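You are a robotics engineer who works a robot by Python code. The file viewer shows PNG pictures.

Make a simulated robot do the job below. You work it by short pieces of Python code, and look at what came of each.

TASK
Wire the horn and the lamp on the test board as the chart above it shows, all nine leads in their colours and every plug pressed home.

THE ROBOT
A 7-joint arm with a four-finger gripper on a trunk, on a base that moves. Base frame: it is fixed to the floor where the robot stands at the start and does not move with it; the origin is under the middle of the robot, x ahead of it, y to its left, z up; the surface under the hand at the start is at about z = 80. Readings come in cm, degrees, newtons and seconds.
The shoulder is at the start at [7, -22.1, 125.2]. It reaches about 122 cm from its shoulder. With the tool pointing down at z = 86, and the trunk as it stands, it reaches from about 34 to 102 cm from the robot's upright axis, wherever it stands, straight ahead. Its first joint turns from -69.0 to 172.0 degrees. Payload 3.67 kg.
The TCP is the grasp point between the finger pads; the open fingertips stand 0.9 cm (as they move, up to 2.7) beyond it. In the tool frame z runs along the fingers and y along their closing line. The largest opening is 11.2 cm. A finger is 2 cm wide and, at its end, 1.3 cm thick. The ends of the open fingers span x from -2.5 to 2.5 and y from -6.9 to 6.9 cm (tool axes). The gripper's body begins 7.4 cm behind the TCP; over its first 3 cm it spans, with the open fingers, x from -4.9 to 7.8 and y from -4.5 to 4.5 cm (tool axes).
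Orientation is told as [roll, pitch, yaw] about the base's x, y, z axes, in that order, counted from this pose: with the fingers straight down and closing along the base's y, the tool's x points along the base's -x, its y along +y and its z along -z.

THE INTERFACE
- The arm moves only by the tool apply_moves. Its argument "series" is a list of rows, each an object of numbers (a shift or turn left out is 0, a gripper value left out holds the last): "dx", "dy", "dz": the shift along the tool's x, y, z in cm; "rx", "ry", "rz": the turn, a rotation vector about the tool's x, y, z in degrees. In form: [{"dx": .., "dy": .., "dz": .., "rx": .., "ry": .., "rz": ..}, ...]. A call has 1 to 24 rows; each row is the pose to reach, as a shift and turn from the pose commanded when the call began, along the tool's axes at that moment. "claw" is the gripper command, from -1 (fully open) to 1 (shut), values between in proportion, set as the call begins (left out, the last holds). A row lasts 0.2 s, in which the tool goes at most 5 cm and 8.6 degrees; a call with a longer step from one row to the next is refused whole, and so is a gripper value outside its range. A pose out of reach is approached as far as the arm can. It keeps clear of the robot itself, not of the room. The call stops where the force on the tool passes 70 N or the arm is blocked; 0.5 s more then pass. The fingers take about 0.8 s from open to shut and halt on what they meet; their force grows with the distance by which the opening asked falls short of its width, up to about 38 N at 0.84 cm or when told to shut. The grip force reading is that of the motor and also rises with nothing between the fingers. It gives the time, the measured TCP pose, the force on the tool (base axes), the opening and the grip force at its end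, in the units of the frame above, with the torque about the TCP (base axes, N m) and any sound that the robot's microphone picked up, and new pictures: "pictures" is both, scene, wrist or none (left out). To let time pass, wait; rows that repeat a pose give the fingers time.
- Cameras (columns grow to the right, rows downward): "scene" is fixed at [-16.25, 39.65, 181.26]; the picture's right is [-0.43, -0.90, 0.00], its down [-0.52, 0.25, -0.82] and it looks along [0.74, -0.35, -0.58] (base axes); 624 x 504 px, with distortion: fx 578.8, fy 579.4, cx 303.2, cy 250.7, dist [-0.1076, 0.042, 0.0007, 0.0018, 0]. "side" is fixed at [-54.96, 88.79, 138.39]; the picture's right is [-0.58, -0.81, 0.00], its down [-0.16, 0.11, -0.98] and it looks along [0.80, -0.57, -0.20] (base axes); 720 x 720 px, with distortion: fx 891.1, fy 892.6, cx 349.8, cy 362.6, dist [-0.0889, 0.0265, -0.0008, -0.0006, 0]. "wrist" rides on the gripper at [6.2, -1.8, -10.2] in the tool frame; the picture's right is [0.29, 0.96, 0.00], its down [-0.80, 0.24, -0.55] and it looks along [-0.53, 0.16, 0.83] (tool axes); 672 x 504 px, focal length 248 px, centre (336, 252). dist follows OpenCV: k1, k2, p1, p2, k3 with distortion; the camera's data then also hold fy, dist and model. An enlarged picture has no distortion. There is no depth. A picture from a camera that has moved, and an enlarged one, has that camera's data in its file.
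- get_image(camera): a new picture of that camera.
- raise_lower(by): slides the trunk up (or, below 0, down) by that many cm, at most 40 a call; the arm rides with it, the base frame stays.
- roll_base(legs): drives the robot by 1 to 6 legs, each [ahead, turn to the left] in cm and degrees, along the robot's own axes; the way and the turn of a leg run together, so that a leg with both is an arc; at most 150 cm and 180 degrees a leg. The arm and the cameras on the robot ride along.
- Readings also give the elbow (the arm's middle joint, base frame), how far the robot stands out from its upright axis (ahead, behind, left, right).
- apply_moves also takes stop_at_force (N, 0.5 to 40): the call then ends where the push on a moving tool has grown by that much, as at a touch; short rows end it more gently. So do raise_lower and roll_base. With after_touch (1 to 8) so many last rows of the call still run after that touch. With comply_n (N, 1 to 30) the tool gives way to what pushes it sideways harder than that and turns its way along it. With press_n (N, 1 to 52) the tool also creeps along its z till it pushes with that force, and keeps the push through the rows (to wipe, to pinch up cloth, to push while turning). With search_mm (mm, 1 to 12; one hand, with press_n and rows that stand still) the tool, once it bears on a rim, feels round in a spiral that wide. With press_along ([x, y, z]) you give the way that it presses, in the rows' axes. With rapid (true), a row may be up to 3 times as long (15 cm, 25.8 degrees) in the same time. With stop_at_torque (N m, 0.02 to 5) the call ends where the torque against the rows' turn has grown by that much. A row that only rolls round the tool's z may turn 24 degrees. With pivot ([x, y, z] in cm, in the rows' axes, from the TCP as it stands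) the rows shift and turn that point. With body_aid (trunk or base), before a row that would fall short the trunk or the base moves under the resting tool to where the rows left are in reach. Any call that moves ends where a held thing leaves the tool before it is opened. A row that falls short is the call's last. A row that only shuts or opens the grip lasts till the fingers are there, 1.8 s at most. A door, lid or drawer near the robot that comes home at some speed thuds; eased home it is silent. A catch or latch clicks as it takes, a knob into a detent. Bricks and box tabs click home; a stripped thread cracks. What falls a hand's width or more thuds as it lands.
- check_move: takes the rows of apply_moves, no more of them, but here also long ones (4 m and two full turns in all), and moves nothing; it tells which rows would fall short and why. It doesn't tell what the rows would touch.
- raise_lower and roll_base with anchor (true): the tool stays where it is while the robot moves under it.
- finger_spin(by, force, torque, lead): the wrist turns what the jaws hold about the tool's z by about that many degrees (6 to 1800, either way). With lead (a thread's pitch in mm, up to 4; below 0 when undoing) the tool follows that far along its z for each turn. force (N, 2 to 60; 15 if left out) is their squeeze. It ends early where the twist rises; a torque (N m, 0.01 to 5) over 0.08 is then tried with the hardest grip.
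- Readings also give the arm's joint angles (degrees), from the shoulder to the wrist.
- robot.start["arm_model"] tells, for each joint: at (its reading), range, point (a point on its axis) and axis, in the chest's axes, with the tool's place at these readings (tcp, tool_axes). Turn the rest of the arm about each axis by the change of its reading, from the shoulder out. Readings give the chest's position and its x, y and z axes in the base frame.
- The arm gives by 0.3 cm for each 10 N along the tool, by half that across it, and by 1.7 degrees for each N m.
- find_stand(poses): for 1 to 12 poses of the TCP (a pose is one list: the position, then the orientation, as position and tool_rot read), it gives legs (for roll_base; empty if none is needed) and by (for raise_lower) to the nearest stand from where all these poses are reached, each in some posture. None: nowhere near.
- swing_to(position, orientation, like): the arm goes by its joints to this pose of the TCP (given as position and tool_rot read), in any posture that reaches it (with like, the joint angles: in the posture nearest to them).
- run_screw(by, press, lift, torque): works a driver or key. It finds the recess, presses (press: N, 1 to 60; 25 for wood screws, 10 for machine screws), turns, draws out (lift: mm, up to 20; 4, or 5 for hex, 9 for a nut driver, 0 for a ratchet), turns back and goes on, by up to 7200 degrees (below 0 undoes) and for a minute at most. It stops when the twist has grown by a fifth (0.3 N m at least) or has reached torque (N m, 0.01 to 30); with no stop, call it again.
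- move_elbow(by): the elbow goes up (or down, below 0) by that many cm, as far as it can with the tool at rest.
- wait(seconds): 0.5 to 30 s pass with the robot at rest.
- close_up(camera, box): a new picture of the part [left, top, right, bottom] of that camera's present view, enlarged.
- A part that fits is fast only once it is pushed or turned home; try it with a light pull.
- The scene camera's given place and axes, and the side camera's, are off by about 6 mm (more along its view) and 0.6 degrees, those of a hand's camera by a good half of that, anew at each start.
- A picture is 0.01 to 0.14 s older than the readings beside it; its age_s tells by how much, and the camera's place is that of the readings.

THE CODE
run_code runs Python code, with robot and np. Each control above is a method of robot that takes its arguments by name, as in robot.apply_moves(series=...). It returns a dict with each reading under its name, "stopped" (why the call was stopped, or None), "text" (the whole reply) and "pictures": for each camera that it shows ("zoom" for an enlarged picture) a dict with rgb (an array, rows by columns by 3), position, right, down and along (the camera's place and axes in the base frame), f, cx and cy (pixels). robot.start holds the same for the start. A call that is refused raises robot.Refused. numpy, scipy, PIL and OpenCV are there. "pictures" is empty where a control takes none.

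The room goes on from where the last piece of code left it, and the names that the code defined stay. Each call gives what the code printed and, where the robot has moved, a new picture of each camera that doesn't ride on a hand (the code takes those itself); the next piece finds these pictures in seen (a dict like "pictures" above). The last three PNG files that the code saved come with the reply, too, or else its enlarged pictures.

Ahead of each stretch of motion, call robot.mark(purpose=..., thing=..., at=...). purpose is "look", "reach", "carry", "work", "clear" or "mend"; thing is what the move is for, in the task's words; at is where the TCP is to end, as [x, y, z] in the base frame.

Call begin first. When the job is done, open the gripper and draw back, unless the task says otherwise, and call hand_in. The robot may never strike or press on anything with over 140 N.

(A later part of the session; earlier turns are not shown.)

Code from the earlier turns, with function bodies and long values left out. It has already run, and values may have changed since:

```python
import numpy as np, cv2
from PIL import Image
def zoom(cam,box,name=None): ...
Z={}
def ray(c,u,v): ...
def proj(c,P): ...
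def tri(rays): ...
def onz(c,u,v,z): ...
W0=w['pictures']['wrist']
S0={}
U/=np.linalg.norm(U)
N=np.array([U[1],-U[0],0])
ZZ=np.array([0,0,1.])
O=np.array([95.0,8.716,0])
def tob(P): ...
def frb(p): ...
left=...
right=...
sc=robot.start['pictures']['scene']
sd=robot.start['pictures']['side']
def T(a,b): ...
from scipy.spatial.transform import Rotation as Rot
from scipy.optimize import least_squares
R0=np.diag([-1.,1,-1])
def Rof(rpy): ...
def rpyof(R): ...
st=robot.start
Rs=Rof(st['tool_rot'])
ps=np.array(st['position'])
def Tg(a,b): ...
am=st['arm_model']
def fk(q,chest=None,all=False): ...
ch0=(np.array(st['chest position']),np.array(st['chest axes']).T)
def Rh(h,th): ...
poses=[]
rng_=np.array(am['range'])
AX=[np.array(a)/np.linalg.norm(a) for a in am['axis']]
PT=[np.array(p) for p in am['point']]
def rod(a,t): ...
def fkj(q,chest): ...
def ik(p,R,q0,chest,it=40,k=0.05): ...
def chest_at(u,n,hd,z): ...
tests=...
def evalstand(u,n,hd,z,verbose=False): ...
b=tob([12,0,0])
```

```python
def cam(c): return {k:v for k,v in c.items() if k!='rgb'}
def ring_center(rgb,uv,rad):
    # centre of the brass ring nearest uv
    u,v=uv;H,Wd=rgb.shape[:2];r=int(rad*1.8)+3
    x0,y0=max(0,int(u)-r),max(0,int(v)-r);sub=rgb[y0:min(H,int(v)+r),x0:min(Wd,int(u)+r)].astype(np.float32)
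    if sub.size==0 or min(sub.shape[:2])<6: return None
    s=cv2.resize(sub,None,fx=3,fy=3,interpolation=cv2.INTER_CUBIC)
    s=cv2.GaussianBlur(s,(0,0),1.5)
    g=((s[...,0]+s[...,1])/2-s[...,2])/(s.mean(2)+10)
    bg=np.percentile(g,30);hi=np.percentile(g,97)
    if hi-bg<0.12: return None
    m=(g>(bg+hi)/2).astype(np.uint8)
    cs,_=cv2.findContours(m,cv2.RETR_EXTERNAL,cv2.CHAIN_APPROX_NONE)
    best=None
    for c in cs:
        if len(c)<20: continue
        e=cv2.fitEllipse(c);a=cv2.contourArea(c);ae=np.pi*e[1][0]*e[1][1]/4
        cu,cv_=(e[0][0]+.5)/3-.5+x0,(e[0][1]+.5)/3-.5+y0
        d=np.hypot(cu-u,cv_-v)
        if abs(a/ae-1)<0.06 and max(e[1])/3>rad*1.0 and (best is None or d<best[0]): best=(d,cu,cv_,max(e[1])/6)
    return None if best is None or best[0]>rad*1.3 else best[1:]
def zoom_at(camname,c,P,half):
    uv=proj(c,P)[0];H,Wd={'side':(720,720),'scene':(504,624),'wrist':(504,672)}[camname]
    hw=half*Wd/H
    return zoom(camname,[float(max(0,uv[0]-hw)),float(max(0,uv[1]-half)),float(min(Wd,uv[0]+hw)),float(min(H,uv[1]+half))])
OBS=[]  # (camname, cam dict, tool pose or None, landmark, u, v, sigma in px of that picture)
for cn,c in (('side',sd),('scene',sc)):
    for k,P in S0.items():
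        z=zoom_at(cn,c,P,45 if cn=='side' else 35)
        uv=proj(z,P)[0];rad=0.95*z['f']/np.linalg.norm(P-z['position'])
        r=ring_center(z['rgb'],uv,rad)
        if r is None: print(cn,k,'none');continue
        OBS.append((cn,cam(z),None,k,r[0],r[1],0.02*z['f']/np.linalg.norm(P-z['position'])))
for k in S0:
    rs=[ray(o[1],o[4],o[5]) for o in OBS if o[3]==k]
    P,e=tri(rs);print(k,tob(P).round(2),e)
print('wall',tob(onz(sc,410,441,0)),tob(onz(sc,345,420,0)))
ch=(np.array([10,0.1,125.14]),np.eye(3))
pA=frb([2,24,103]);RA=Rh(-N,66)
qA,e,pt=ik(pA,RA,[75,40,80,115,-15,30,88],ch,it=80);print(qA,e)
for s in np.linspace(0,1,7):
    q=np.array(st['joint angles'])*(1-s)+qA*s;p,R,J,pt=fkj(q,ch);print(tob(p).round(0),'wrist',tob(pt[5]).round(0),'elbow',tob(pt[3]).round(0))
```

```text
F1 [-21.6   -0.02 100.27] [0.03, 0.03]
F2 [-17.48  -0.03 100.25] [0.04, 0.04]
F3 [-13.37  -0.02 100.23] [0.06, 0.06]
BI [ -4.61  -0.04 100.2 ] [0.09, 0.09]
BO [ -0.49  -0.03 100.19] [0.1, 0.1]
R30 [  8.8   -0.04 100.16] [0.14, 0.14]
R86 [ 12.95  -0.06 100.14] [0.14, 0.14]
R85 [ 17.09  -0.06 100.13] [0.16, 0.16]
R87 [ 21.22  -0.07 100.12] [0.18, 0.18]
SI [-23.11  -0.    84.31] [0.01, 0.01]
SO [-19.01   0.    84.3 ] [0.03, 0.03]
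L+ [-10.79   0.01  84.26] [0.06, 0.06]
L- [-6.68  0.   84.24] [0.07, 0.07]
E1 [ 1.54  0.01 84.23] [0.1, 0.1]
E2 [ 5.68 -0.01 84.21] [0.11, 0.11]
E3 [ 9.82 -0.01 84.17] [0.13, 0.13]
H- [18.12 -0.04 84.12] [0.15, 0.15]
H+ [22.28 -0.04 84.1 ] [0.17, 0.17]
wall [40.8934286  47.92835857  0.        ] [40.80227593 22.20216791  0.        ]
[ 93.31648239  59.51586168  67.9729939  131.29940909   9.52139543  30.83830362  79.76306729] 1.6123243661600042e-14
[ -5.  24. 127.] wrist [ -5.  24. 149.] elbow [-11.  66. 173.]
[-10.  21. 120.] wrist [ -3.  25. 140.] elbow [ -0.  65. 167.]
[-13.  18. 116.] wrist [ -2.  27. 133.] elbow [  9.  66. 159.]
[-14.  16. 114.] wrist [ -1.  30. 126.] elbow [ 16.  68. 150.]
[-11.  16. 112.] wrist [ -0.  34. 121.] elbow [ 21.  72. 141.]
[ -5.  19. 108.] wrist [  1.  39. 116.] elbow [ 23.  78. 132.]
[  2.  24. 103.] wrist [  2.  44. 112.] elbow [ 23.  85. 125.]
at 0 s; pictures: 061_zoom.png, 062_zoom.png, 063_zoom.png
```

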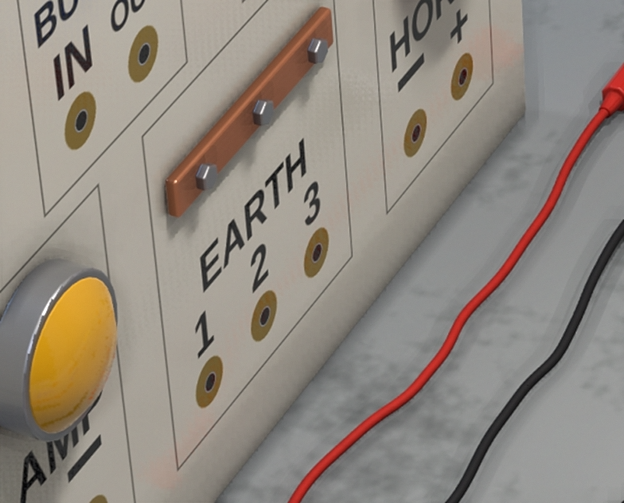

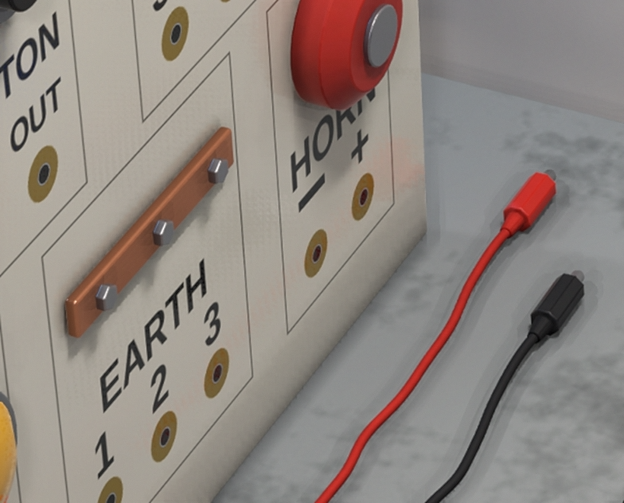

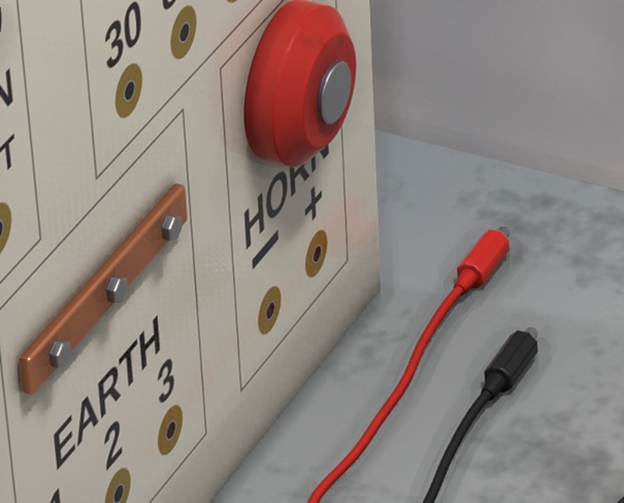

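```python
def state(r):
    global cur
    cur=r
    return r
def pose(): return np.array(cur['position']),Rof(cur['tool_rot'])
def chest(): return (np.array(cur['chest position']),np.array(cur['chest axes']).T)
def show(r):
    p,R=np.array(r['position']),Rof(r['tool_rot'])
    print('t',r['time'],'stop',r['stopped'],'tcp_b',tob(p).round(2),'rot',r['tool_rot'],'F(u,n,z)',np.round([np.dot(r['contact_force'],a) for a in (U,N,ZZ)],1),'w',r['gripper_width'],'gf',r['finger_force'],'q',r['joint angles'],'elbow',tob(r['elbow']).round(0),{k:v for k,v in r.items() if 'sound' in k})
robot.mark(purpose='reach',thing='black lead',at=[float(x) for x in pA])
r=state(robot.roll_base(legs=[[9,0]]));print(r['text'])
r=state(robot.swing_to(position=[float(x) for x in pA],orientation=[float(x) for x in rpyof(RA)],like=[float(x) for x in qA]));print(r['text'])
WA=robot.get_image(camera='wrist')['pictures']['wrist'];Image.fromarray(WA['rgb']).save('w.png')
```

```text
time: 1.7
position: [72.37, -3.84, 127.04]
tool_rot: [0.0, 0.1, 0.2]
contact_force: [-0.7, -0.7, 0.6]
wrist_torque: [0.02, -0.02, -0.02]
gripper_width: 11.21
finger_force: 0.0
joint angles: [159.5, 7.2, 27.6, 109.2, -18.6, -56.8, 34.7]
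elbow: [37.16, -26.81, 172.84]
trunk travel left (down, up): [-70.0, 14.0]
robot x, y, heading: [9.06, -0.26, 0.0]
stands out: [70.2, 28.0, 30.0, 34.9]
chest position: [8.83, 0.04, 125.12]
chest axes: [[1.0, 0.0026, 0.0006], [-0.0026, 1.0, 0.0001], [-0.0006, -0.0001, 1.0]]
time: 7.4
position: [78.32, -8.73, 103.03]
tool_rot: [-0.5, 66.2, -138.7]
contact_force: [-0.2, -0.7, 0.4]
wrist_torque: [-0.02, 0.01, 0.04]
gripper_width: 11.21
finger_force: 0.0
joint angles: [93.4, 58.9, 67.7, 129.8, 8.9, 29.7, 80.5]
elbow: [45.44, -64.92, 125.82]
trunk travel left (down, up): [-70.0, 14.0]
robot x, y, heading: [9.03, -0.26, 0.0]
stands out: [75.4, 28.0, 30.0, 73.6]
chest position: [8.89, 0.08, 125.52]
chest axes: [[1.0, 0.0025, -0.0002], [-0.0025, 1.0, 0.0005], [0.0002, -0.0005, 1.0]]
at 7 s; pictures: scene, side, w.png
```

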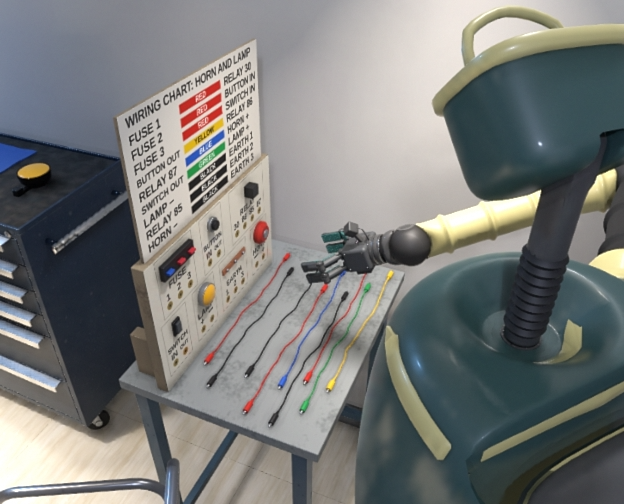

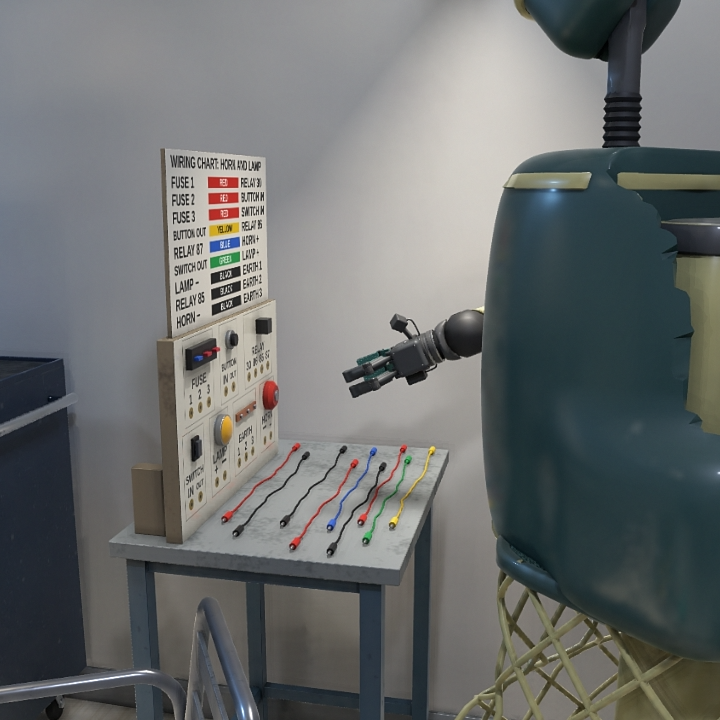

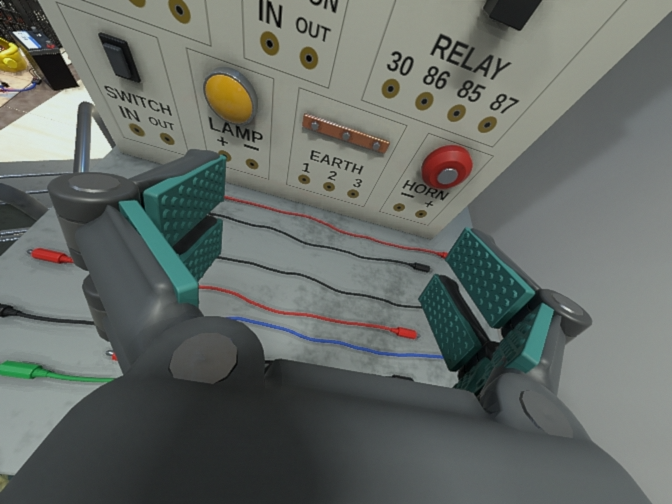

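```python
Z['g4']=zoom('side',[335,290,485,420],'z1.png')
Z['g5']=zoom('scene',[295,205,435,305],'z2.png')
Sguess={k:v+np.array([-1.5,1.7,0.8]) for k,v in S0.items()}
im=cv2.resize(WA['rgb'],None,fx=2,fy=2)
for k,P in Sguess.items():
    u,v=proj(WA,P)[0];cv2.circle(im,(int(2*u),int(2*v)),3,(255,0,255),-1)
Image.fromarray(im).save('w.png')
print(cam(WA))
p,R=pose();print(R.T@(WA['position']-p),R.T@WA['right'],R.T@WA['down'],R.T@WA['along'])
print(Rs.T@(W0['position']-ps),Rs.T@W0['right'],Rs.T@W0['down'],Rs.T@W0['along'])
```

```text
{'position': array([ 71.9 , -11.91, 112.93]), 'right': array([ 0.7245, -0.6385,  0.2598]), 'down': array([-0.4606, -0.7289, -0.5066]), 'along': array([ 0.5128,  0.2472, -0.8221]), 'f': 247.8, 'cx': 336.0, 'cy': 252.0, 'age_s': 0.032}
[  6.26479203  -1.93825134 -10.31185544] [ 0.28729409  0.95788311 -0.00077004] [-0.7972939   0.23877042 -0.55443868] [-0.53088384  0.16000428  0.83215448]
[  6.21120433  -1.84919358 -10.28917508] [0.28772832 0.95770364 0.00060218] [-0.79645128  0.23960861 -0.55539091] [-0.53193115  0.15927438  0.83167287]
at 7 s; pictures: z1.png, z2.png, w.png
```

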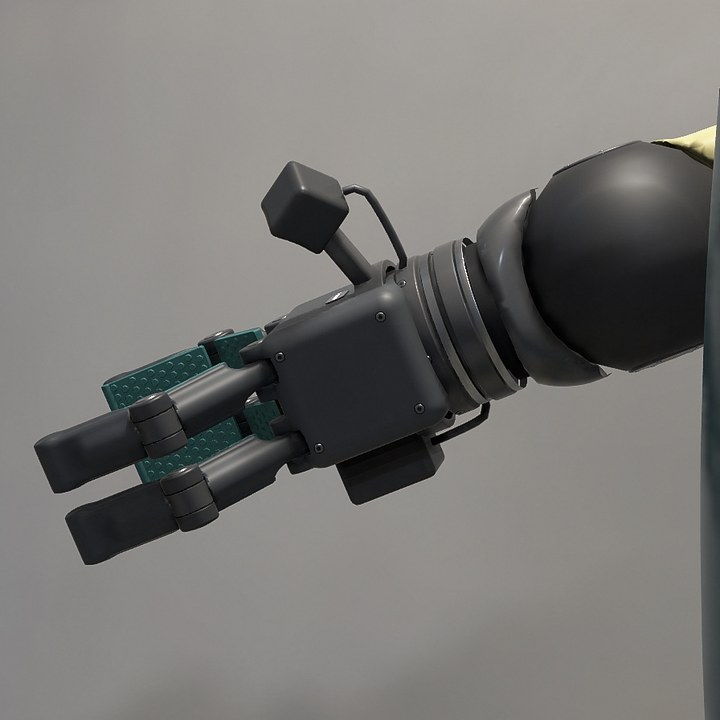

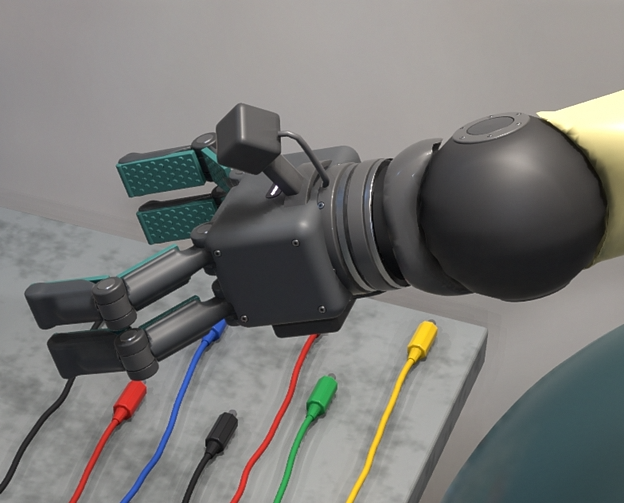

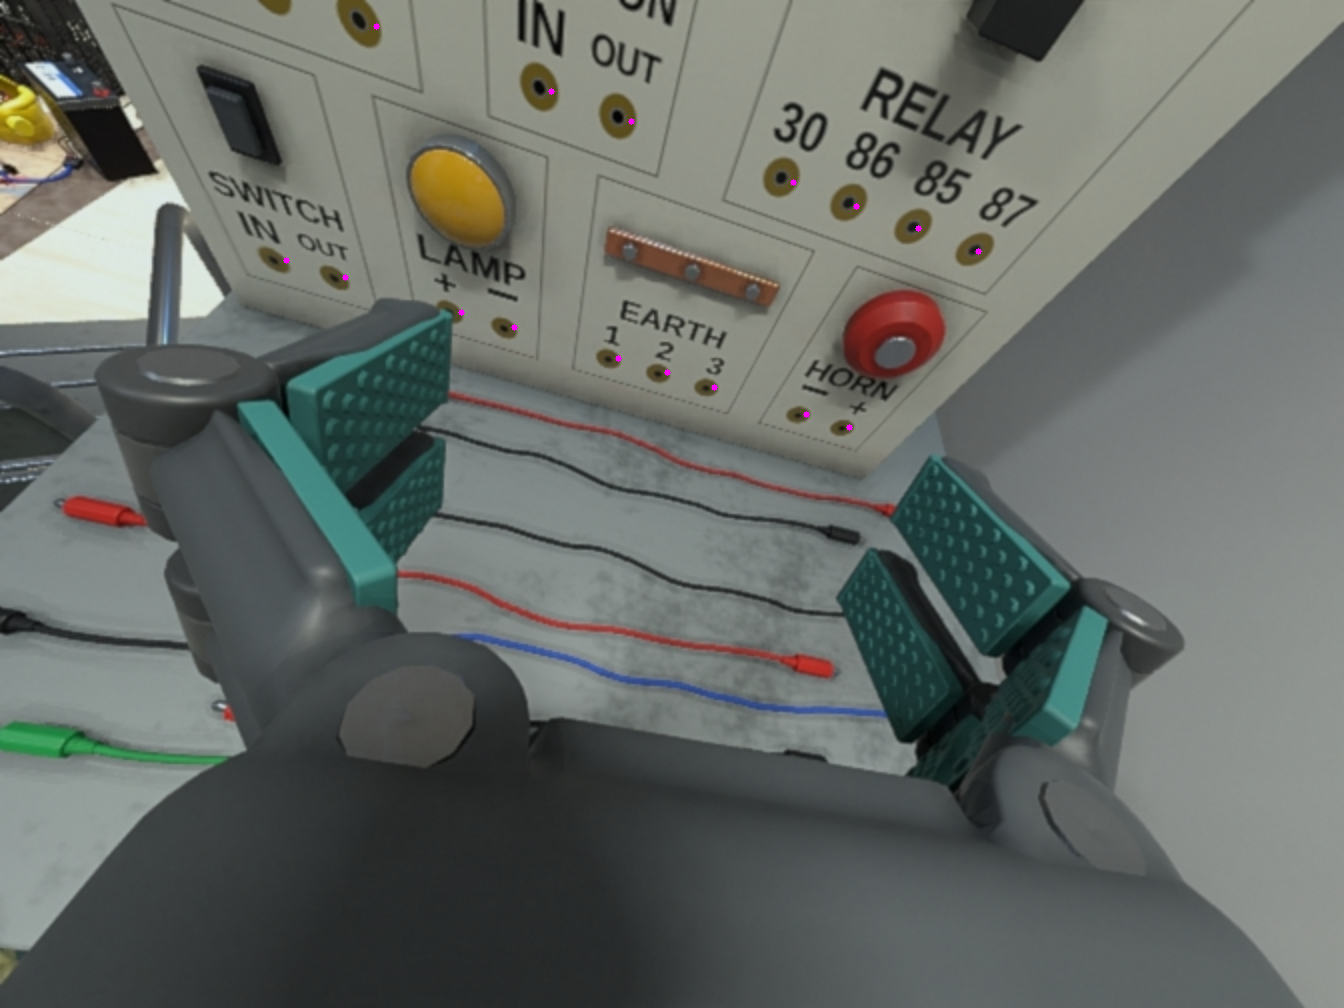

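```python
Z['wa1']=zoom('wrist',[40,130,280,310],'z1.png')
Z['wa2']=zoom('wrist',[390,210,630,390],'z2.png')
Z['wa3']=zoom('wrist',[140,310,600,460],'z3.png')
def sockets_in_wrist(Wp,S,tag,corr=None,only=None,live=True):
    n=0
    for k,P in S.items():
        if only and k not in only: continue
        c=corr(Wp) if corr else Wp
        if (P-c['position'])@c['along']<2: continue
        u,v=proj(c,P)[0]
        if not(12<u<660 and 12<v<492): continue
        dist=(P-c['position'])@c['along']
        if live:
            z=zoom_at('wrist',c,P,max(42,2.5*248/dist))
        else: z=Wp
        zc=corr(z) if corr else z
        uv=proj(zc,P)[0];rad=0.95*z['f']/dist
        r=ring_center(z['rgb'],uv,rad)
        if r is None: print(k,'none',end='; ');continue
        OBS.append(('wrist',cam(z),tag,k,r[0],r[1],(0.15 if live else 0.35)*z['f']/247.8));n+=1
    print('n',n)
POSES={'0':(ps,Rs),'A':pose()}
Sg={k:v-0.6*U+np.array([0,0,0.1]) for k,v in Sguess.items()}
sockets_in_wrist(WA,Sg,'A',only=[k for k in S0 if k not in('L+','F1','F2')])
sockets_in_wrist(W0,Sg,'0',live=False,only=['SI','SO','L+','L-','E1','E2','E3','H-','H+','BI','BO','R30','R86','R85','R87'])
for o in OBS:
    if o[0]=='wrist': print(o[2],o[3],((np.array(o[4:6])-proj(o[1],Sg[o[3]])[0])*247.8/o[1]['f']).round(1))
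```

```text
n 14
n 15
A BI [-0.5  0.8]
A BO [-1.3  0.2]
A R30 [-1.4 -0.1]
A R86 [0.4 0.6]
A R85 [1.  1.1]
A R87 [2.  1.3]
A SI [-1.7  1.6]
A SO [-0.9  2. ]
A L- [-1.1  1.7]
A E1 [-1.7  1.6]
A E2 [-1.5  1.8]
A E3 [-0.9  1.7]
A H- [-1.3  1.4]
A H+ [-1.2  1.5]
0 BI [-0.4 -0.6]
0 BO [ 0.2 -0.7]
0 R30 [ 0.8 -0.9]
0 R86 [ 0.4 -0.6]
0 R85 [ 0.1 -0.5]
0 R87 [ 0.  -0.3]
0 SI [-0.7 -0.4]
0 SO [-1.  -0.4]
0 L+ [-0.3 -0.4]
0 L- [-0.1 -0.5]
0 E1 [ 0.3 -0.6]
0 E2 [ 0.2 -0.6]
0 E3 [ 0.4 -0.4]
0 H- [ 1.  -0.7]
0 H+ [ 0.8 -0.6]
at 7 s; pictures: z1.png, z2.png, z3.png
```

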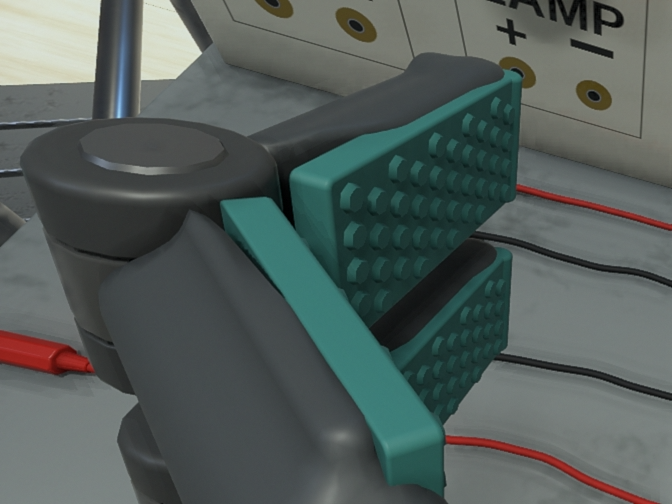

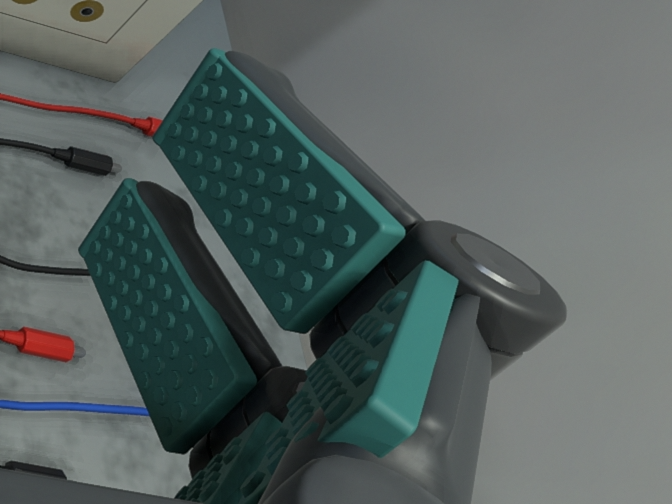

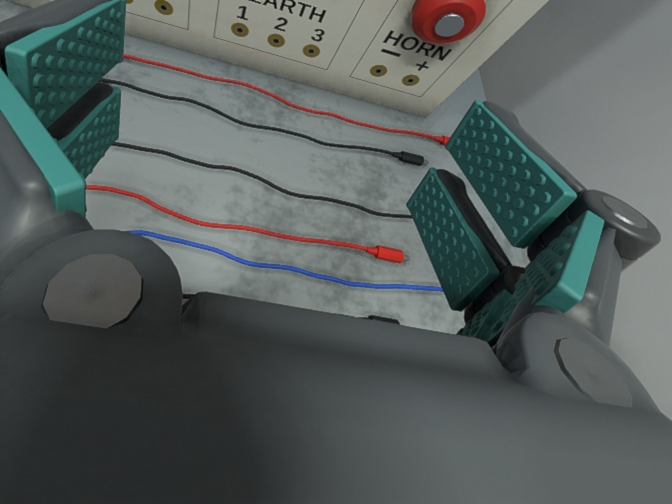

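```python
GN=['a','b','z1','z2','hx','hy','hz','kx','ky','kz','po','pi','py','pz','pt']
G0=np.array([2.05,4.1,-8.85,-13.1,2.7,2.95,-7.9,2.55,7.2,-4.2,2.45,0.55,5.6,0.9,-3.7])
GS=np.array([.3,.3,.4,.4,.3,.3,.4,.2,.3,.4,.08,.08,.08,.08,.3])
def toolpt(nm,g):
    g=dict(zip(GN,g));t,sx,sy=nm[0],nm[1],nm[2]
    if t=='s1': return np.array([sx*g['a'],sy*g['b'],g['z1']])
    if t=='s2': return np.array([sx*g['a'],sy*g['b'],g['z2']])
    if t=='h': return np.array([sx*g['hx'],sy*g['hy'],g['hz']])
    if t=='k': return np.array([sx*g['kx'],sy*g['ky'],g['kz']])
    if t=='to': return np.array([sx*g['po'],sy*g['py'],g['pz']])
    if t=='ti': return np.array([sx*g['pi'],sy*g['py'],g['pz']])
    if t=='uo': return np.array([sx*g['po'],sy*g['py'],g['pt']])
    if t=='ui': return np.array([sx*g['pi'],sy*g['py'],g['pt']])
TOBS=[]
def addT(cn,zk,tag,lst,sig):
    for nm,u,v,*m in lst: TOBS.append((cn,cam(Z[zk]),tag,nm,u,v,sig*(m[0] if m else 1)))
addT('side','g1','0',[(('s2',-1,1),252,352),(('s2',1,1),308,351),(('s1',-1,1),252,455),(('s1',1,1),308,455),(('h',1,1),342,479),(('h',1,-1),448,476),(('k',1,1),264,571),(('k',1,-1),519,563),(('to',-1,-1),422,674,2),(('to',1,-1),497,681,2),(('uo',1,-1),497,574,2)],0.8)
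addT('scene','g2','0',[(('s2',-1,1),208,167),(('s2',1,1),243,198),(('s1',-1,1),207,246),(('s1',1,1),242,280),(('h',1,1),269,300),(('h',1,-1),375,275),(('k',1,1),193,385),(('k',1,-1),443,322),(('to',-1,-1),364,373,2),(('to',1,-1),414,414,2),(('uo',1,-1),419,336,2)],0.8)
addT('side','g4','A',[(('s1',1,-1),280,357),(('s2',1,-1),381,317),(('s1',-1,-1),319,448),(('s2',-1,-1),420,408),(('to',1,1),103,386,2)],0.8)
addT('scene','g5','A',[(('s1',1,-1),218,253),(('s2',1,-1),296,242),(('s1',-1,-1),244,318),(('s2',-1,-1),323,309),(('k',1,-1),106,286),(('k',1,1),204,139),(('to',1,1),117,164,2),(('to',-1,1),149,244,2)],0.8)
addT('wrist','wa1','A',[(('k',1,-1),153,145),(('to',1,-1),519,72),(('ti',1,-1),517,196),(('ti',-1,-1),511,251),(('to',-1,-1),508,346),(('uo',1,-1),328,182,2)],3)
addT('wrist','wa2','A',[(('k',1,1),498,262),(('to',1,1),212,50),(('ti',1,1),154,140),(('ti',-1,1),125,180),(('to',-1,1),79,251),(('uo',1,1),386,233,2),(('ui',1,1),281,326,2),(('ui',-1,1),238,381,2),(('uo',-1,1),165,449,2)],3)
addT('wrist','wa3','A',[(('h',1,-1),95,291)],3)
# nominal wrist mount (mean of readings)
MOUNTS=[]
def addmount(Wp,p,R): MOUNTS.append((R.T@(Wp['position']-p),R.T@np.array([Wp['right'],Wp['down'],Wp['along']]).T))
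addmount(W0,ps,Rs);addmount(WA,*POSES['A'])
Mp=np.array([6.22,-1.85,-10.25]);MR=Rot.from_matrix([m[1] for m in MOUNTS]).mean().as_matrix()
CAMW={'0':cam(W0),'A':cam(WA)}
SK=list(S0);TOP=[k for k in SK if S0[k][2]>95]
def camR(c): return Rot.from_matrix(np.array([c['right'],c['down'],c['along']]).T).as_matrix()
def setcam(c,p,R):
    d=dict(c);d['position']=p;d['right'],d['down'],d['along']=R[:,0],R[:,1],R[:,2];return d
def rv(v): return Rot.from_rotvec(np.radians(v)).as_matrix()
FIX={'side':(sd['position'],camR(sd)),'scene':(sc['position'],camR(sc))}
def unpack(x,tags):
    m={};m['side']=x[0:6];m['scene']=x[6:12];m['wrist']=x[12:18];m['g']=x[18:33];m['b']=x[33:38];m['u']=x[38:56]
    m['pose']={t:x[56+6*i:62+6*i] for i,t in enumerate(tags)};return m
def sock(m):
    dn,yaw,zb,zt,_=m['b'];Uu=rv([0,0,yaw])@U;Nn=rv([0,0,yaw])@N
    return {k:O+dn*N+Uu*m['u'][i]+ZZ*(zt if k in TOP else zb) for i,k in enumerate(SK)},Uu,Nn
def fixcam(m,cn): p,R=FIX[cn];return p+m[cn][:3],R@rv(m[cn][3:])
def wristcam(m,p,R): return p+R@(Mp+m['wrist'][:3]),R@MR@rv(m['wrist'][3:])
def pose_from_cam(c):
    R=camR(c)@MR.T;return c['position']-R@Mp,R
def pproj(c,p,R,P):
    q=R.T@(P-p);return np.array([c['f']*q[0]/q[2]+c['cx'],c['f']*q[1]/q[2]+c['cy']])
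def resid(x,tags,parts=False):
    m=unpack(x,tags);S,_,_=sock(m);r=[];pr=[]
    TP={t:(POSES[t][0]+m['pose'][t][:3],POSES[t][1]@rv(m['pose'][t][3:])) for t in tags}
    FC={cn:fixcam(m,cn) for cn in FIX};WC={t:wristcam(m,*TP[t]) for t in tags}
    for cn,c,t,k,u,v,s in OBS:
        p,R=WC[t] if cn=='wrist' else FC[cn];r.append((pproj(c,p,R,S[k])-(u,v))/s)
    for cn,c,t,k,u,v,s in TOBS:
        p,R=WC[t] if cn=='wrist' else FC[cn];r.append((pproj(c,p,R,TP[t][0]+TP[t][1]@toolpt(k,m['g']))-(u,v))/s)
    for cn in FIX: pr+=[m[cn][:3]/0.8,m[cn][3:]/0.6]
    pr+=[m['wrist'][:3]/0.4,m['wrist'][3:]/0.4,(m['g']-G0)/GS,[m['b'][4]]]
    for t in tags:
        pr+=[m['pose'][t][:3]/0.05,m['pose'][t][3:]/0.12]
        if t in CAMW:
            p2,R2=pose_from_cam(CAMW[t]);pr+=[(TP[t][0]-p2)/0.05,np.degrees(Rot.from_matrix(R2.T@TP[t][1]).as_rotvec())/0.12]
    if parts: return np.array(r)
    return np.r_[np.ravel(r),np.concatenate(pr)]
X=None
def solve():
    global X,M,S,UB,NB
    tags=list(POSES)
    x0=np.r_[np.zeros(18),G0,[0,0,85,101,0],[tob(S0[k])[0]-2.5 for k in SK],np.zeros(6*len(tags))]
    if X is not None: x0[:len(X)]=X
    s=least_squares(resid,x0,args=(tags,),loss='soft_l1',f_scale=2,x_scale='jac',max_nfev=30);X=s.x;M=unpack(X,tags);S,UB,NB=sock(M)
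    r=resid(X,tags,True);cov=np.linalg.inv(s.jac.T@s.jac);sg=unpack(np.sqrt(np.diag(cov)),tags)
    print('rms',np.sqrt((r**2).mean()).round(2),'max',abs(r).max().round(1))
    for k in('side','scene','wrist','b'): print(k,M[k].round(2),'+-',sg[k].round(2))
    print(dict(zip(GN,M['g'].round(2))));print(dict(zip(SK,M['u'].round(2))),sg['u'].mean().round(2))
    print({t:v.round(2) for t,v in M['pose'].items()})
    return r
r=solve()
for o,e in zip(OBS+TOBS,r):
    if abs(e).max()>2.2: print(o[0],o[2],o[3],e.round(1))
```

```text
rms 0.68 max 4.3
side [ 0.38  0.48  0.2  -0.01  0.15  0.18] +- [0.28 0.3  0.09 0.02 0.09 0.04]
scene [ 0.1   0.29 -0.2  -0.28 -0.27 -0.18] +- [0.2  0.18 0.17 0.03 0.07 0.07]
wrist [-0.15 -0.17  0.42  0.1   0.1   0.02] +- [0.03 0.02 0.06 0.07 0.06 0.08]
b [  0.82  -0.19  85.52 101.21  -0.  ] +- [0.06 0.1  0.07 0.05 1.  ]
{'a': np.float64(1.9), 'b': np.float64(4.03), 'z1': np.float64(-8.75), 'z2': np.float64(-12.95), 'hx': np.float64(2.61), 'hy': np.float64(2.86), 'hz': np.float64(-7.8), 'kx': np.float64(2.63), 'ky': np.float64(6.91), 'kz': np.float64(-4.08), 'po': np.float64(2.5), 'pi': np.float64(0.53), 'py': np.float64(5.69), 'pz': np.float64(0.87), 'pt': np.float64(-3.7)}
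{'F1': np.float64(-23.97), 'F2': np.float64(-19.96), 'F3': np.float64(-15.97), 'BI': np.float64(-7.48), 'BO': np.float64(-3.49), 'R30': np.float64(5.5), 'R86': np.float64(9.5), 'R85': np.float64(13.5), 'R87': np.float64(17.49), 'SI': np.float64(-25.47), 'SO': np.float64(-21.47), 'L+': np.float64(-13.47), 'L-': np.float64(-9.49), 'E1': np.float64(-1.48), 'E2': np.float64(2.51), 'E3': np.float64(6.51), 'H-': np.float64(14.5), 'H+': np.float64(18.51)} 0.06
{'0': array([ 0.01, -0.02,  0.03, -0.01, -0.06,  0.02]), 'A': array([-0.05,  0.04,  0.03,  0.02,  0.05,  0.02])}
side 0 ('k', 1, 1) [-1.9  3.2]
scene 0 ('k', 1, -1) [-2.6  4.3]
scene A ('k', 1, -1) [ 1.1 -2.6]
at 7 s; pictures: none, as the robot has not moved
```

```python
O0,U0,N0=O.copy(),U.copy(),N.copy()
def sock(m):
    dn,yaw,zb,zt,_=m['b'];Uu=rv([0,0,yaw])@U0;Nn=rv([0,0,yaw])@N0
    return {k:O0+dn*N0+Uu*m['u'][i]+ZZ*(zt if k in TOP else zb) for i,k in enumerate(SK)},Uu,Nn
def reframe():
    global O,U,N
    U,N=UB.copy(),NB.copy();O=S['BO']*np.array([1,1,0])
reframe()
def corr(c,cn,tp=None):
    if cn=='wrist':
        p,R=pose_from_cam(c) if tp is None else tp
        return setcam(c,*wristcam(M,p,R))
    return setcam(c,*fixcam(M,cn))
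def meanpose(Wp=None):
    p,R=pose()
    if Wp is None: return p,R
    p2,R2=pose_from_cam(Wp);return (p+p2)/2,Rot.from_matrix([R,R2]).mean().as_matrix()
SD=corr(cam(sd),'side');SC=corr(cam(sc),'scene')
PL={}
for k in left:
    PL[k+'L']=tri([ray(corr(Z['sl1'],'side'),*left[k][0]),ray(corr(Z['cl'],'scene'),*left[k][1])])[0]
    PL[k+'R']=tri([ray(corr(Z['sl2'],'side'),*right[k][0]),ray(corr(Z['cl'],'scene'),*right[k][1])])[0]
    print(k,tob(PL[k+'L']).round(2),tob(PL[k+'R']).round(2))
from scipy.optimize import minimize
from scipy.ndimage import map_coordinates
PLUG=dict(L=2.6,W=1.2,pin=1.1,pr=0.22)
def plug_frame(yaw,pitch=0,roll=0):
    # yaw: heading of the pin in board frame, degrees: 0=+u, 90=-n (to the board), 180=-u
    h=U*np.cos(np.radians(yaw))-N*np.sin(np.radians(yaw));a=h*np.cos(np.radians(pitch))+ZZ*np.sin(np.radians(pitch))
    s=np.cross(ZZ,h);up=np.cross(a,s);R=np.stack([a,s,up],1);return R@rv([roll,0,0])
def body_pts(F,R,L=None,Wd=None):
    L=L or PLUG['L'];Wd=Wd or PLUG['W'];an=np.radians(22.5+45*np.arange(8));r=Wd/2/np.cos(np.radians(22.5))
    ring=np.stack([0*an,r*np.cos(an),r*np.sin(an)],1)
    return F+np.r_[ring,ring-[L,0,0]]@R.T
def colorness(rgb,col):
    s=cv2.GaussianBlur(rgb.astype(np.float32),(0,0),0.8);r,g,b=s[...,0],s[...,1],s[...,2];m=s.mean(2)+15
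    if col=='r': return np.clip((r-(g+b)/2)/m/1.0,0,1)
    if col=='g': return np.clip((g-r)/m/0.9,0,1)
    if col=='b': return np.clip((b-r)/m/0.9,0,1)
    if col=='y': return np.clip(((r+g)/2-b)/m/0.9,0,1)
    return np.clip((np.log(120)-np.log(s.max(2)+5))/np.log(120/45),0,1)
def edge_score(v,pts,d):
    uv=proj(v,pts).astype(np.float32);h=cv2.convexHull(uv)[:,0,:].astype(float);c=h.mean(0);sc_=0
    Ps=[];Ns=[];Ws=[]
    for i in range(len(h)):
        a,b=h[i],h[(i+1)%len(h)];l=np.linalg.norm(b-a)
        if l<1e-3: continue
        nn=np.array([b[1]-a[1],a[0]-b[0]])/l
        if nn@(a-c)<0: nn=-nn
        t=(np.arange(10)+.5)/10;Ps.append(a+np.outer(t,b-a));Ns.append(np.tile(nn,(10,1)));Ws.append(np.full(10,l/10))
    P=np.concatenate(Ps);Nn=np.concatenate(Ns);Ww=np.concatenate(Ws);dd=d*v['ppc']
    for f in(0.5,1.0):
        i_=map_coordinates(v['c'],(P-Nn*dd*f).T[::-1],order=1,mode='nearest');o_=map_coordinates(v['c'],(P+Nn*dd*f).T[::-1],order=1,mode='nearest')
        sc_+=((i_-o_)*Ww).sum()/Ww.sum()
    return sc_/2
def views(P,col,cams=('side','scene'),Wp=None):
    out=[]
    for cn in cams:
        if cn=='wrist':
            tp=meanpose(Wp);c=corr(Wp,'wrist',tp);dist=(P-c['position'])@c['along']
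            z=corr(zoom_at('wrist',c,P,max(42,3.5*248/dist)),'wrist',tp)
        else: z=corr(zoom_at(cn,SD if cn=='side' else SC,P,30 if cn=='side' else 24),cn)
        z['ppc']=z['f']/((P-z['position'])@z['along']);z['c']=colorness(z['rgb'],col);z['name']=cn;out.append(z)
    return out
def overlay(vs,F,R,name='o.png',extra=(),half=3.2):
    tiles=[]
    for v in vs:
        c=proj(v,F-R[:,0]*1.0)[0];s=220/(half*v['ppc'])
        A=np.array([[s,0,220-s*c[0]],[0,s,220-s*c[1]]]);im=cv2.warpAffine(v['rgb'],A,(440,440),flags=cv2.INTER_CUBIC)
        f=lambda P:(proj(v,P)*s+A[:,2])
        uv=f(body_pts(F,R)).astype(np.float32);h=cv2.convexHull(uv)
        cv2.polylines(im,[np.round(h*16).astype(np.int32)],True,(255,0,255),1,cv2.LINE_AA,4)
        for P,colr in [(F,(0,255,255)),(F+R[:,0]*PLUG['pin'],(0,255,255))]+[(e,(255,128,0)) for e in extra]:
            cv2.circle(im,tuple(np.round(f(P)[0]*16).astype(int)),32,colr,-1,cv2.LINE_AA,4)
        tiles.append(im)
    im=np.concatenate(tiles,1)
    if name: Image.fromarray(im).save(name)
    return im
def fit_plug(vs,F0,yaw0,free=('u','n','yaw'),z=None,coarse=True):
    b=tob(F0);x=dict(u=b[0],n=b[1],z=b[2] if z is None else z,yaw=yaw0,pitch=0,roll=0,L=PLUG['L'],W=PLUG['W'])
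    sc_=dict(u=.15,n=.15,z=.1,yaw=4,pitch=4,roll=8,L=.1,W=.05)
    def mk(y):
        d=dict(x)
        for k,v in zip(free,y): d[k]=x[k]+v*sc_[k]
        return d
    def geo(d): return frb([d['u'],d['n'],d['z']]),plug_frame(d['yaw'],d['pitch'],d['roll'])
    y=np.zeros(len(free))
    for dd in ((0.4,0.15,0.06) if coarse else (0.15,0.06)):
        f=lambda y:-sum(edge_score(v,body_pts(*geo(mk(y)),mk(y)['L'],mk(y)['W']),dd) for v in vs)
        s=minimize(f,y,method='Nelder-Mead',options=dict(initial_simplex=np.r_[[y],y+np.eye(len(y))*(dd/0.15)],xatol=0.03,fatol=1e-4,maxfev=600));y=s.x
    d=mk(y);return geo(d)+(d,-s.fun/len(vs))
ims=[]
for k,yw in [('r1L',180),('k1R',0),('gL',180),('r1R',0)]:
    h=plug_frame(yw)[:,0];vs=views(PL[k],k[0],('side','scene')+(('wrist',) if k=='k1R' else ()),WA)
    F,R,d,s=fit_plug(vs,PL[k]+1.3*h,yw,free=('u','n','z','yaw','L','W'))
    print(k,{a:round(float(b),2) for a,b in d.items()},round(s,2));ims.append(overlay(vs,F,R,None))
Image.fromarray(np.concatenate([np.concatenate([ims[0],ims[2][:,:440]],1),ims[1],np.concatenate([ims[3],ims[2][:,440:]],1)],0)).save('o.png')
```

```text
r1 [-14.04   3.33  80.55] [29.85  3.39 80.83]
k1 [-19.78   7.48  80.52] [24.64  7.11 80.6 ]
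k2 [-13.63  14.01  80.61] [30.18 14.2  80.88]
r2 [-22.95  18.5   80.56] [21.08 18.83 80.77]
b [-13.7   22.41  80.63] [30.53 21.03 80.71]
k3 [-23.74  25.05  80.55] [20.63 25.   80.61]
r3 [-10.05  27.16  80.61] [33.98 27.19 80.81]
g [-17.89  29.66  80.53] [25.96 29.52 80.84]
y [-10.12  32.8   80.5 ] [34.18 33.59 80.68]
r1L {'u': -15.38, 'n': 3.33, 'z': 80.63, 'yaw': 179.88, 'pitch': 0.0, 'roll': 0.0, 'L': 2.53, 'W': 1.2} 0.65
k1R {'u': 25.78, 'n': 7.12, 'z': 80.53, 'yaw': 1.88, 'pitch': 0.0, 'roll': 0.0, 'L': 2.5, 'W': 1.3} 0.49
gL {'u': -19.43, 'n': 29.77, 'z': 80.64, 'yaw': 180.15, 'pitch': 0.0, 'roll': 0.0, 'L': 2.57, 'W': 1.16} 0.45
r1R {'u': 31.5, 'n': 3.27, 'z': 80.69, 'yaw': 0.58, 'pitch': 0.0, 'roll': 0.0, 'L': 2.58, 'W': 1.17} 0.72
at 7 s; pictures: o.png
```

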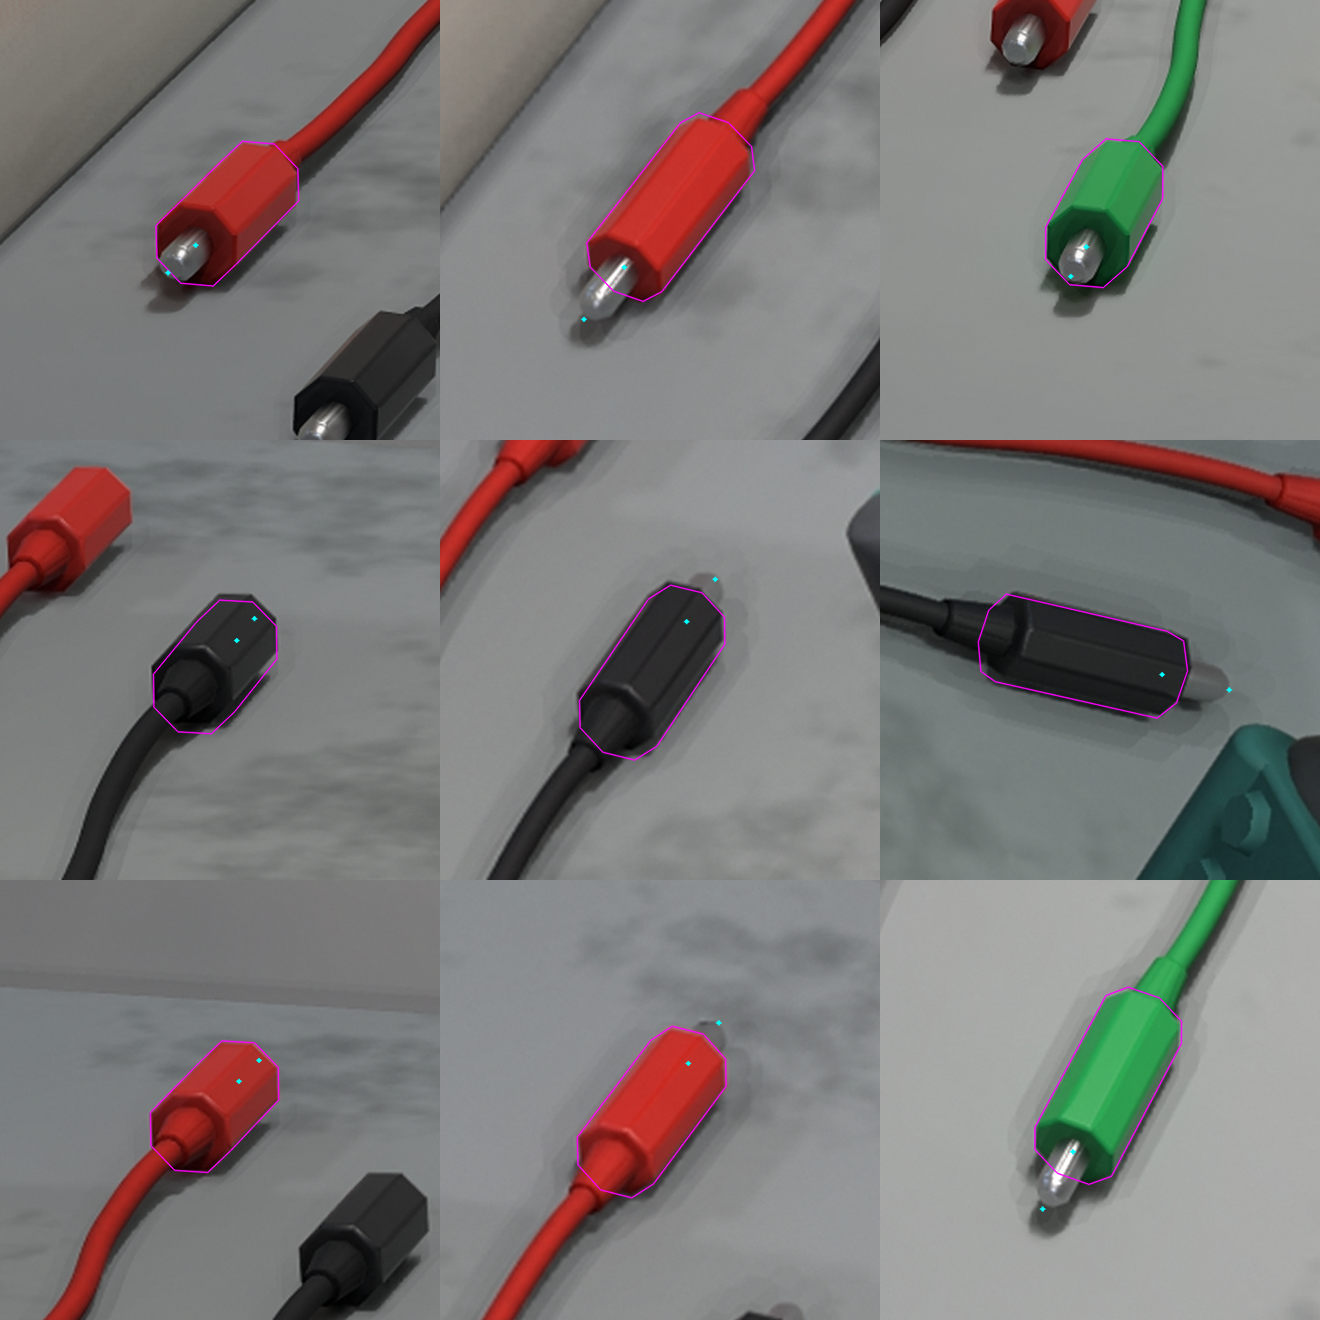

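```python
PLUG['pin']=1.0;ZT=80.05;ZP=ZT+0.6
def T2(a,b): return tob(tri([ray(corr(Z[a[0]],'side'),*a[1:]),ray(corr(Z[b[0]],'scene'),*b[1:])])[0]).round(1)
print('horn',T2(('sb1',647,418),('cb2',431,156)),'button',T2(('sb1',423,110),('cb2',327,137)),'fuse3',T2(('sb1',326,165),('cb2',281,192)),'relay',T2(('sb1',598,80),('cb2',404,82)),'lamp',T2(('sb1',378,605),('cb1',356,190)),'switch',T2(('sb2',234,195),('cb1',268,280)),'bar',T2(('sb1',492,503),('cb1',436,92)))
# obstacles as boxes (u0,u1,n1,z0,z1)
BOX={'board':(-26.5,26.5,0,70,150),'horn':(17,23,2.9,90.8,97),'lamp':(-11,-5,2.6,90.8,97),'switch':(-21.3,-18.7,1.6,91.5,96),'bar':(0.5,11.5,1.5,92.5,95),'fuse':(-22.5,-10.5,3.2,107,112),'button':(-4,0,2.2,107.5,112),'relay':(13,17,3.2,107.5,112)}
PLUGGED={}
def tipz(w): return -7.8+np.sqrt(5.5**2-(w/2+1.3-2.86)**2)+4.98
def boxpts(x0,x1,y0,y1,z0,z1,st=1.0):
    g=[np.linspace(a,b,max(2,int(abs(b-a)/st)+1)) for a,b in((x0,x1),(y0,y1),(z0,z1))]
    return np.stack(np.meshgrid(*g),-1).reshape(-1,3)
_d=np.random.RandomState(0).randn(250,3);_d/=np.linalg.norm(_d,axis=1)[:,None]
def hand_pts(w):
    t=tipz(w);P={}
    P['finger']=np.concatenate([boxpts(-2.5,2.5,s*w/2,s*(w/2+1.3),t-4.2,t) for s in(1,-1)])
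    P['knuckle']=np.concatenate([boxpts(-2.6,2.6,s*w/2,s*(w/2+2.15),t-5.8,t-4.2) for s in(1,-1)]+[boxpts(-2.5,2.5,-3.5,3.5,-7.4,-6)])
    P['body']=boxpts(-2.8,2.8,-4.2,4.2,-13.8,-7.6);P['box']=boxpts(-4.9,-2.8,-2,2,-13.2,-9.4)
    P['cam']=np.array([6.4,-2,-10.8])+_d*2.1
    a=np.linspace(0,6.28,20);P['neck']=np.concatenate([np.stack([3.4*np.cos(a),3.4*np.sin(a),0*a+z],1) for z in(-14,-16,-18)])
    P['ball']=np.array([0,0,-22.2])+_d*4.7
    return P
def clearance(p,R,w,skip=()):
    out={}
    bx=dict(BOX)
    for k in PLUGGED:
        if k in skip: continue
        b=tob(S[k]);bx['plug'+k]=(b[0]-.6,b[0]+.6,3.7,b[2]-.6,b[2]+.6)
    for part,P in hand_pts(w).items():
        B=tob(p+P@R.T)
        out[part+'/table']=(B[:,2]-ZT).min();out[part+'/wall']=(39-B[:,0]).min()
        for k,(u0,u1,n1,z0,z1) in bx.items():
            d=np.stack([np.maximum(u0-B[:,0],B[:,0]-u1),B[:,1]-n1,np.maximum(z0-B[:,2],B[:,2]-z1)],1)
            out[part+'/'+k]=(np.linalg.norm(np.maximum(d,0),axis=1)+np.minimum(d.max(1),0)).min()
    return out
def clear_path(path,w,n=5,skip=()):
    best={}
    for i,(p,R) in enumerate(path):
        for k,v in clearance(p,R,w[i] if hasattr(w,'__len__') else w,skip).items():
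            if k not in best or v<best[k][0]: best[k]=(round(float(v),2),i)
    return sorted(best.items(),key=lambda kv:kv[1])[:n]
from scipy.interpolate import PchipInterpolator
def hdir(yaw): return plug_frame(yaw)[:,0]
def Ry(yaw,th): return Rh(hdir(yaw),th)
def smooth(way,vmax=3.6,amax=7.0,nmin=3):
    # way: list of (p,R) from the present pose on; eased spline through them
    Rref=way[len(way)//2][1]
    Pp=np.array([w_[0] for w_ in way]);Rv=np.array([np.degrees(Rot.from_matrix(w_[1]@Rref.T).as_rotvec()) for w_ in way])
    seg=np.maximum(np.linalg.norm(np.diff(Pp,axis=0),axis=1)/vmax,np.linalg.norm(np.diff(Rv,axis=0),axis=1)/amax)+1e-4
    s=np.r_[0,np.cumsum(seg)];f=PchipInterpolator(s,np.c_[Pp,Rv])
    n=max(nmin,int(np.ceil(s[-1]))+2)
    while True:
        v=np.minimum(1,np.minimum((np.arange(n)+.7)/2,(n-np.arange(n)-.5)/2.5));t=np.cumsum(v)/v.sum()*s[-1]
        Y=f(t);path=[(y[:3],rv(y[3:])@Rref) for y in Y];al=[way[0]]+path
        if all(np.linalg.norm(a[0]-b[0])<4.8 and np.degrees(Rot.from_matrix(a[1].T@b[1]).magnitude())<8.3 for a,b in zip(al,al[1:])): return path
        n+=1
def rows(path,base=None):
    p0,R0_=base or pose();out=[]
    for p,R in path:
        d=R0_.T@(p-p0);r=np.degrees(Rot.from_matrix(R0_.T@R).as_rotvec())
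        out.append({k:round(float(v),3) for k,v in zip(('dx','dy','dz','rx','ry','rz'),np.r_[d,r])})
    return out
def claw(w): return float(np.clip(1-2*w/11.21,-1,1))
def run(path,w=None,base=None,**kw):
    b=base or pose()
    if w is not None: kw['claw']=claw(w)
    nch=int(np.ceil(len(path)/24));sz=int(np.ceil(len(path)/nch))
    for i in range(0,len(path),sz):
        r=state(robot.apply_moves(series=rows(path[i:i+sz],b),**kw));b=path[min(i+sz,len(path))-1]
        if r['stopped']: break
    show(r);return r
def check(path):
    idx=np.unique(np.linspace(0,len(path)-1,min(24,len(path))).round().astype(int))
    print(robot.check_move(series=rows([path[i] for i in idx]))['text'])
TH=73;DAH=5*np.cos(np.radians(TH))+0.25
def grasp_pose(F,yaw,c=0.12,th=TH,dah=DAH):
    R=Ry(yaw,th);corner=F-hdir(yaw)*dah;corner[2]=ZT+c
    return corner-R@np.array([-2.5,0,2.63]),R
def fl(p): return [round(float(x),2) for x in p]
vs=views(PL['k1R'],'k',('side','scene','wrist'),WA)
F,Rp,d,s=fit_plug(vs,PL['k1R']+1.3*U,0,z=ZP);print(d,s)
pg,Rg=grasp_pose(F,d['yaw'])
pre=pg+ZZ*3.5+N*1.5-U*1.0
path=smooth([pose(),(frb([14,15,95]),Ry(42,70)),(pre,Rg)])
print(len(path),clear_path(path,[max(2.6,11.2-2.5*i) for i in range(len(path))]));check(path)
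print(clear_path([(pg,Rg)],2.6))
```

```text
horn [19.7  2.3 94.9] button [ -2.1   1.5 110.7] fuse3 [-12.8   2.3 110.7] relay [ 13.8   2.5 109.1] lamp [-8.1  1.6 95.1] switch [-19.4   0.8  94.8] bar [ 6.   0.8 94.9]
{'u': np.float64(25.701731453391325), 'n': np.float64(7.151494307134054), 'z': 80.64999999999999, 'yaw': np.float64(1.6183410611371225), 'pitch': 0, 'roll': 0, 'L': 2.6, 'W': 1.2} 0.42682929394449265
15 [('knuckle/horn', (2.53, 14)), ('body/horn', (2.99, 14)), ('ball/bar', (3.2, 14)), ('body/bar', (3.32, 14)), ('finger/horn', (3.46, 14))]
every row is in reach
[('finger/table', (0.11, 0)), ('knuckle/table', (1.24, 0)), ('box/table', (1.34, 0)), ('cam/horn', (2.11, 0)), ('ball/bar', (2.21, 0))]
at 7 s; pictures: scene, side, 096_zoom.png, 097_zoom.png, 098_zoom.png
```

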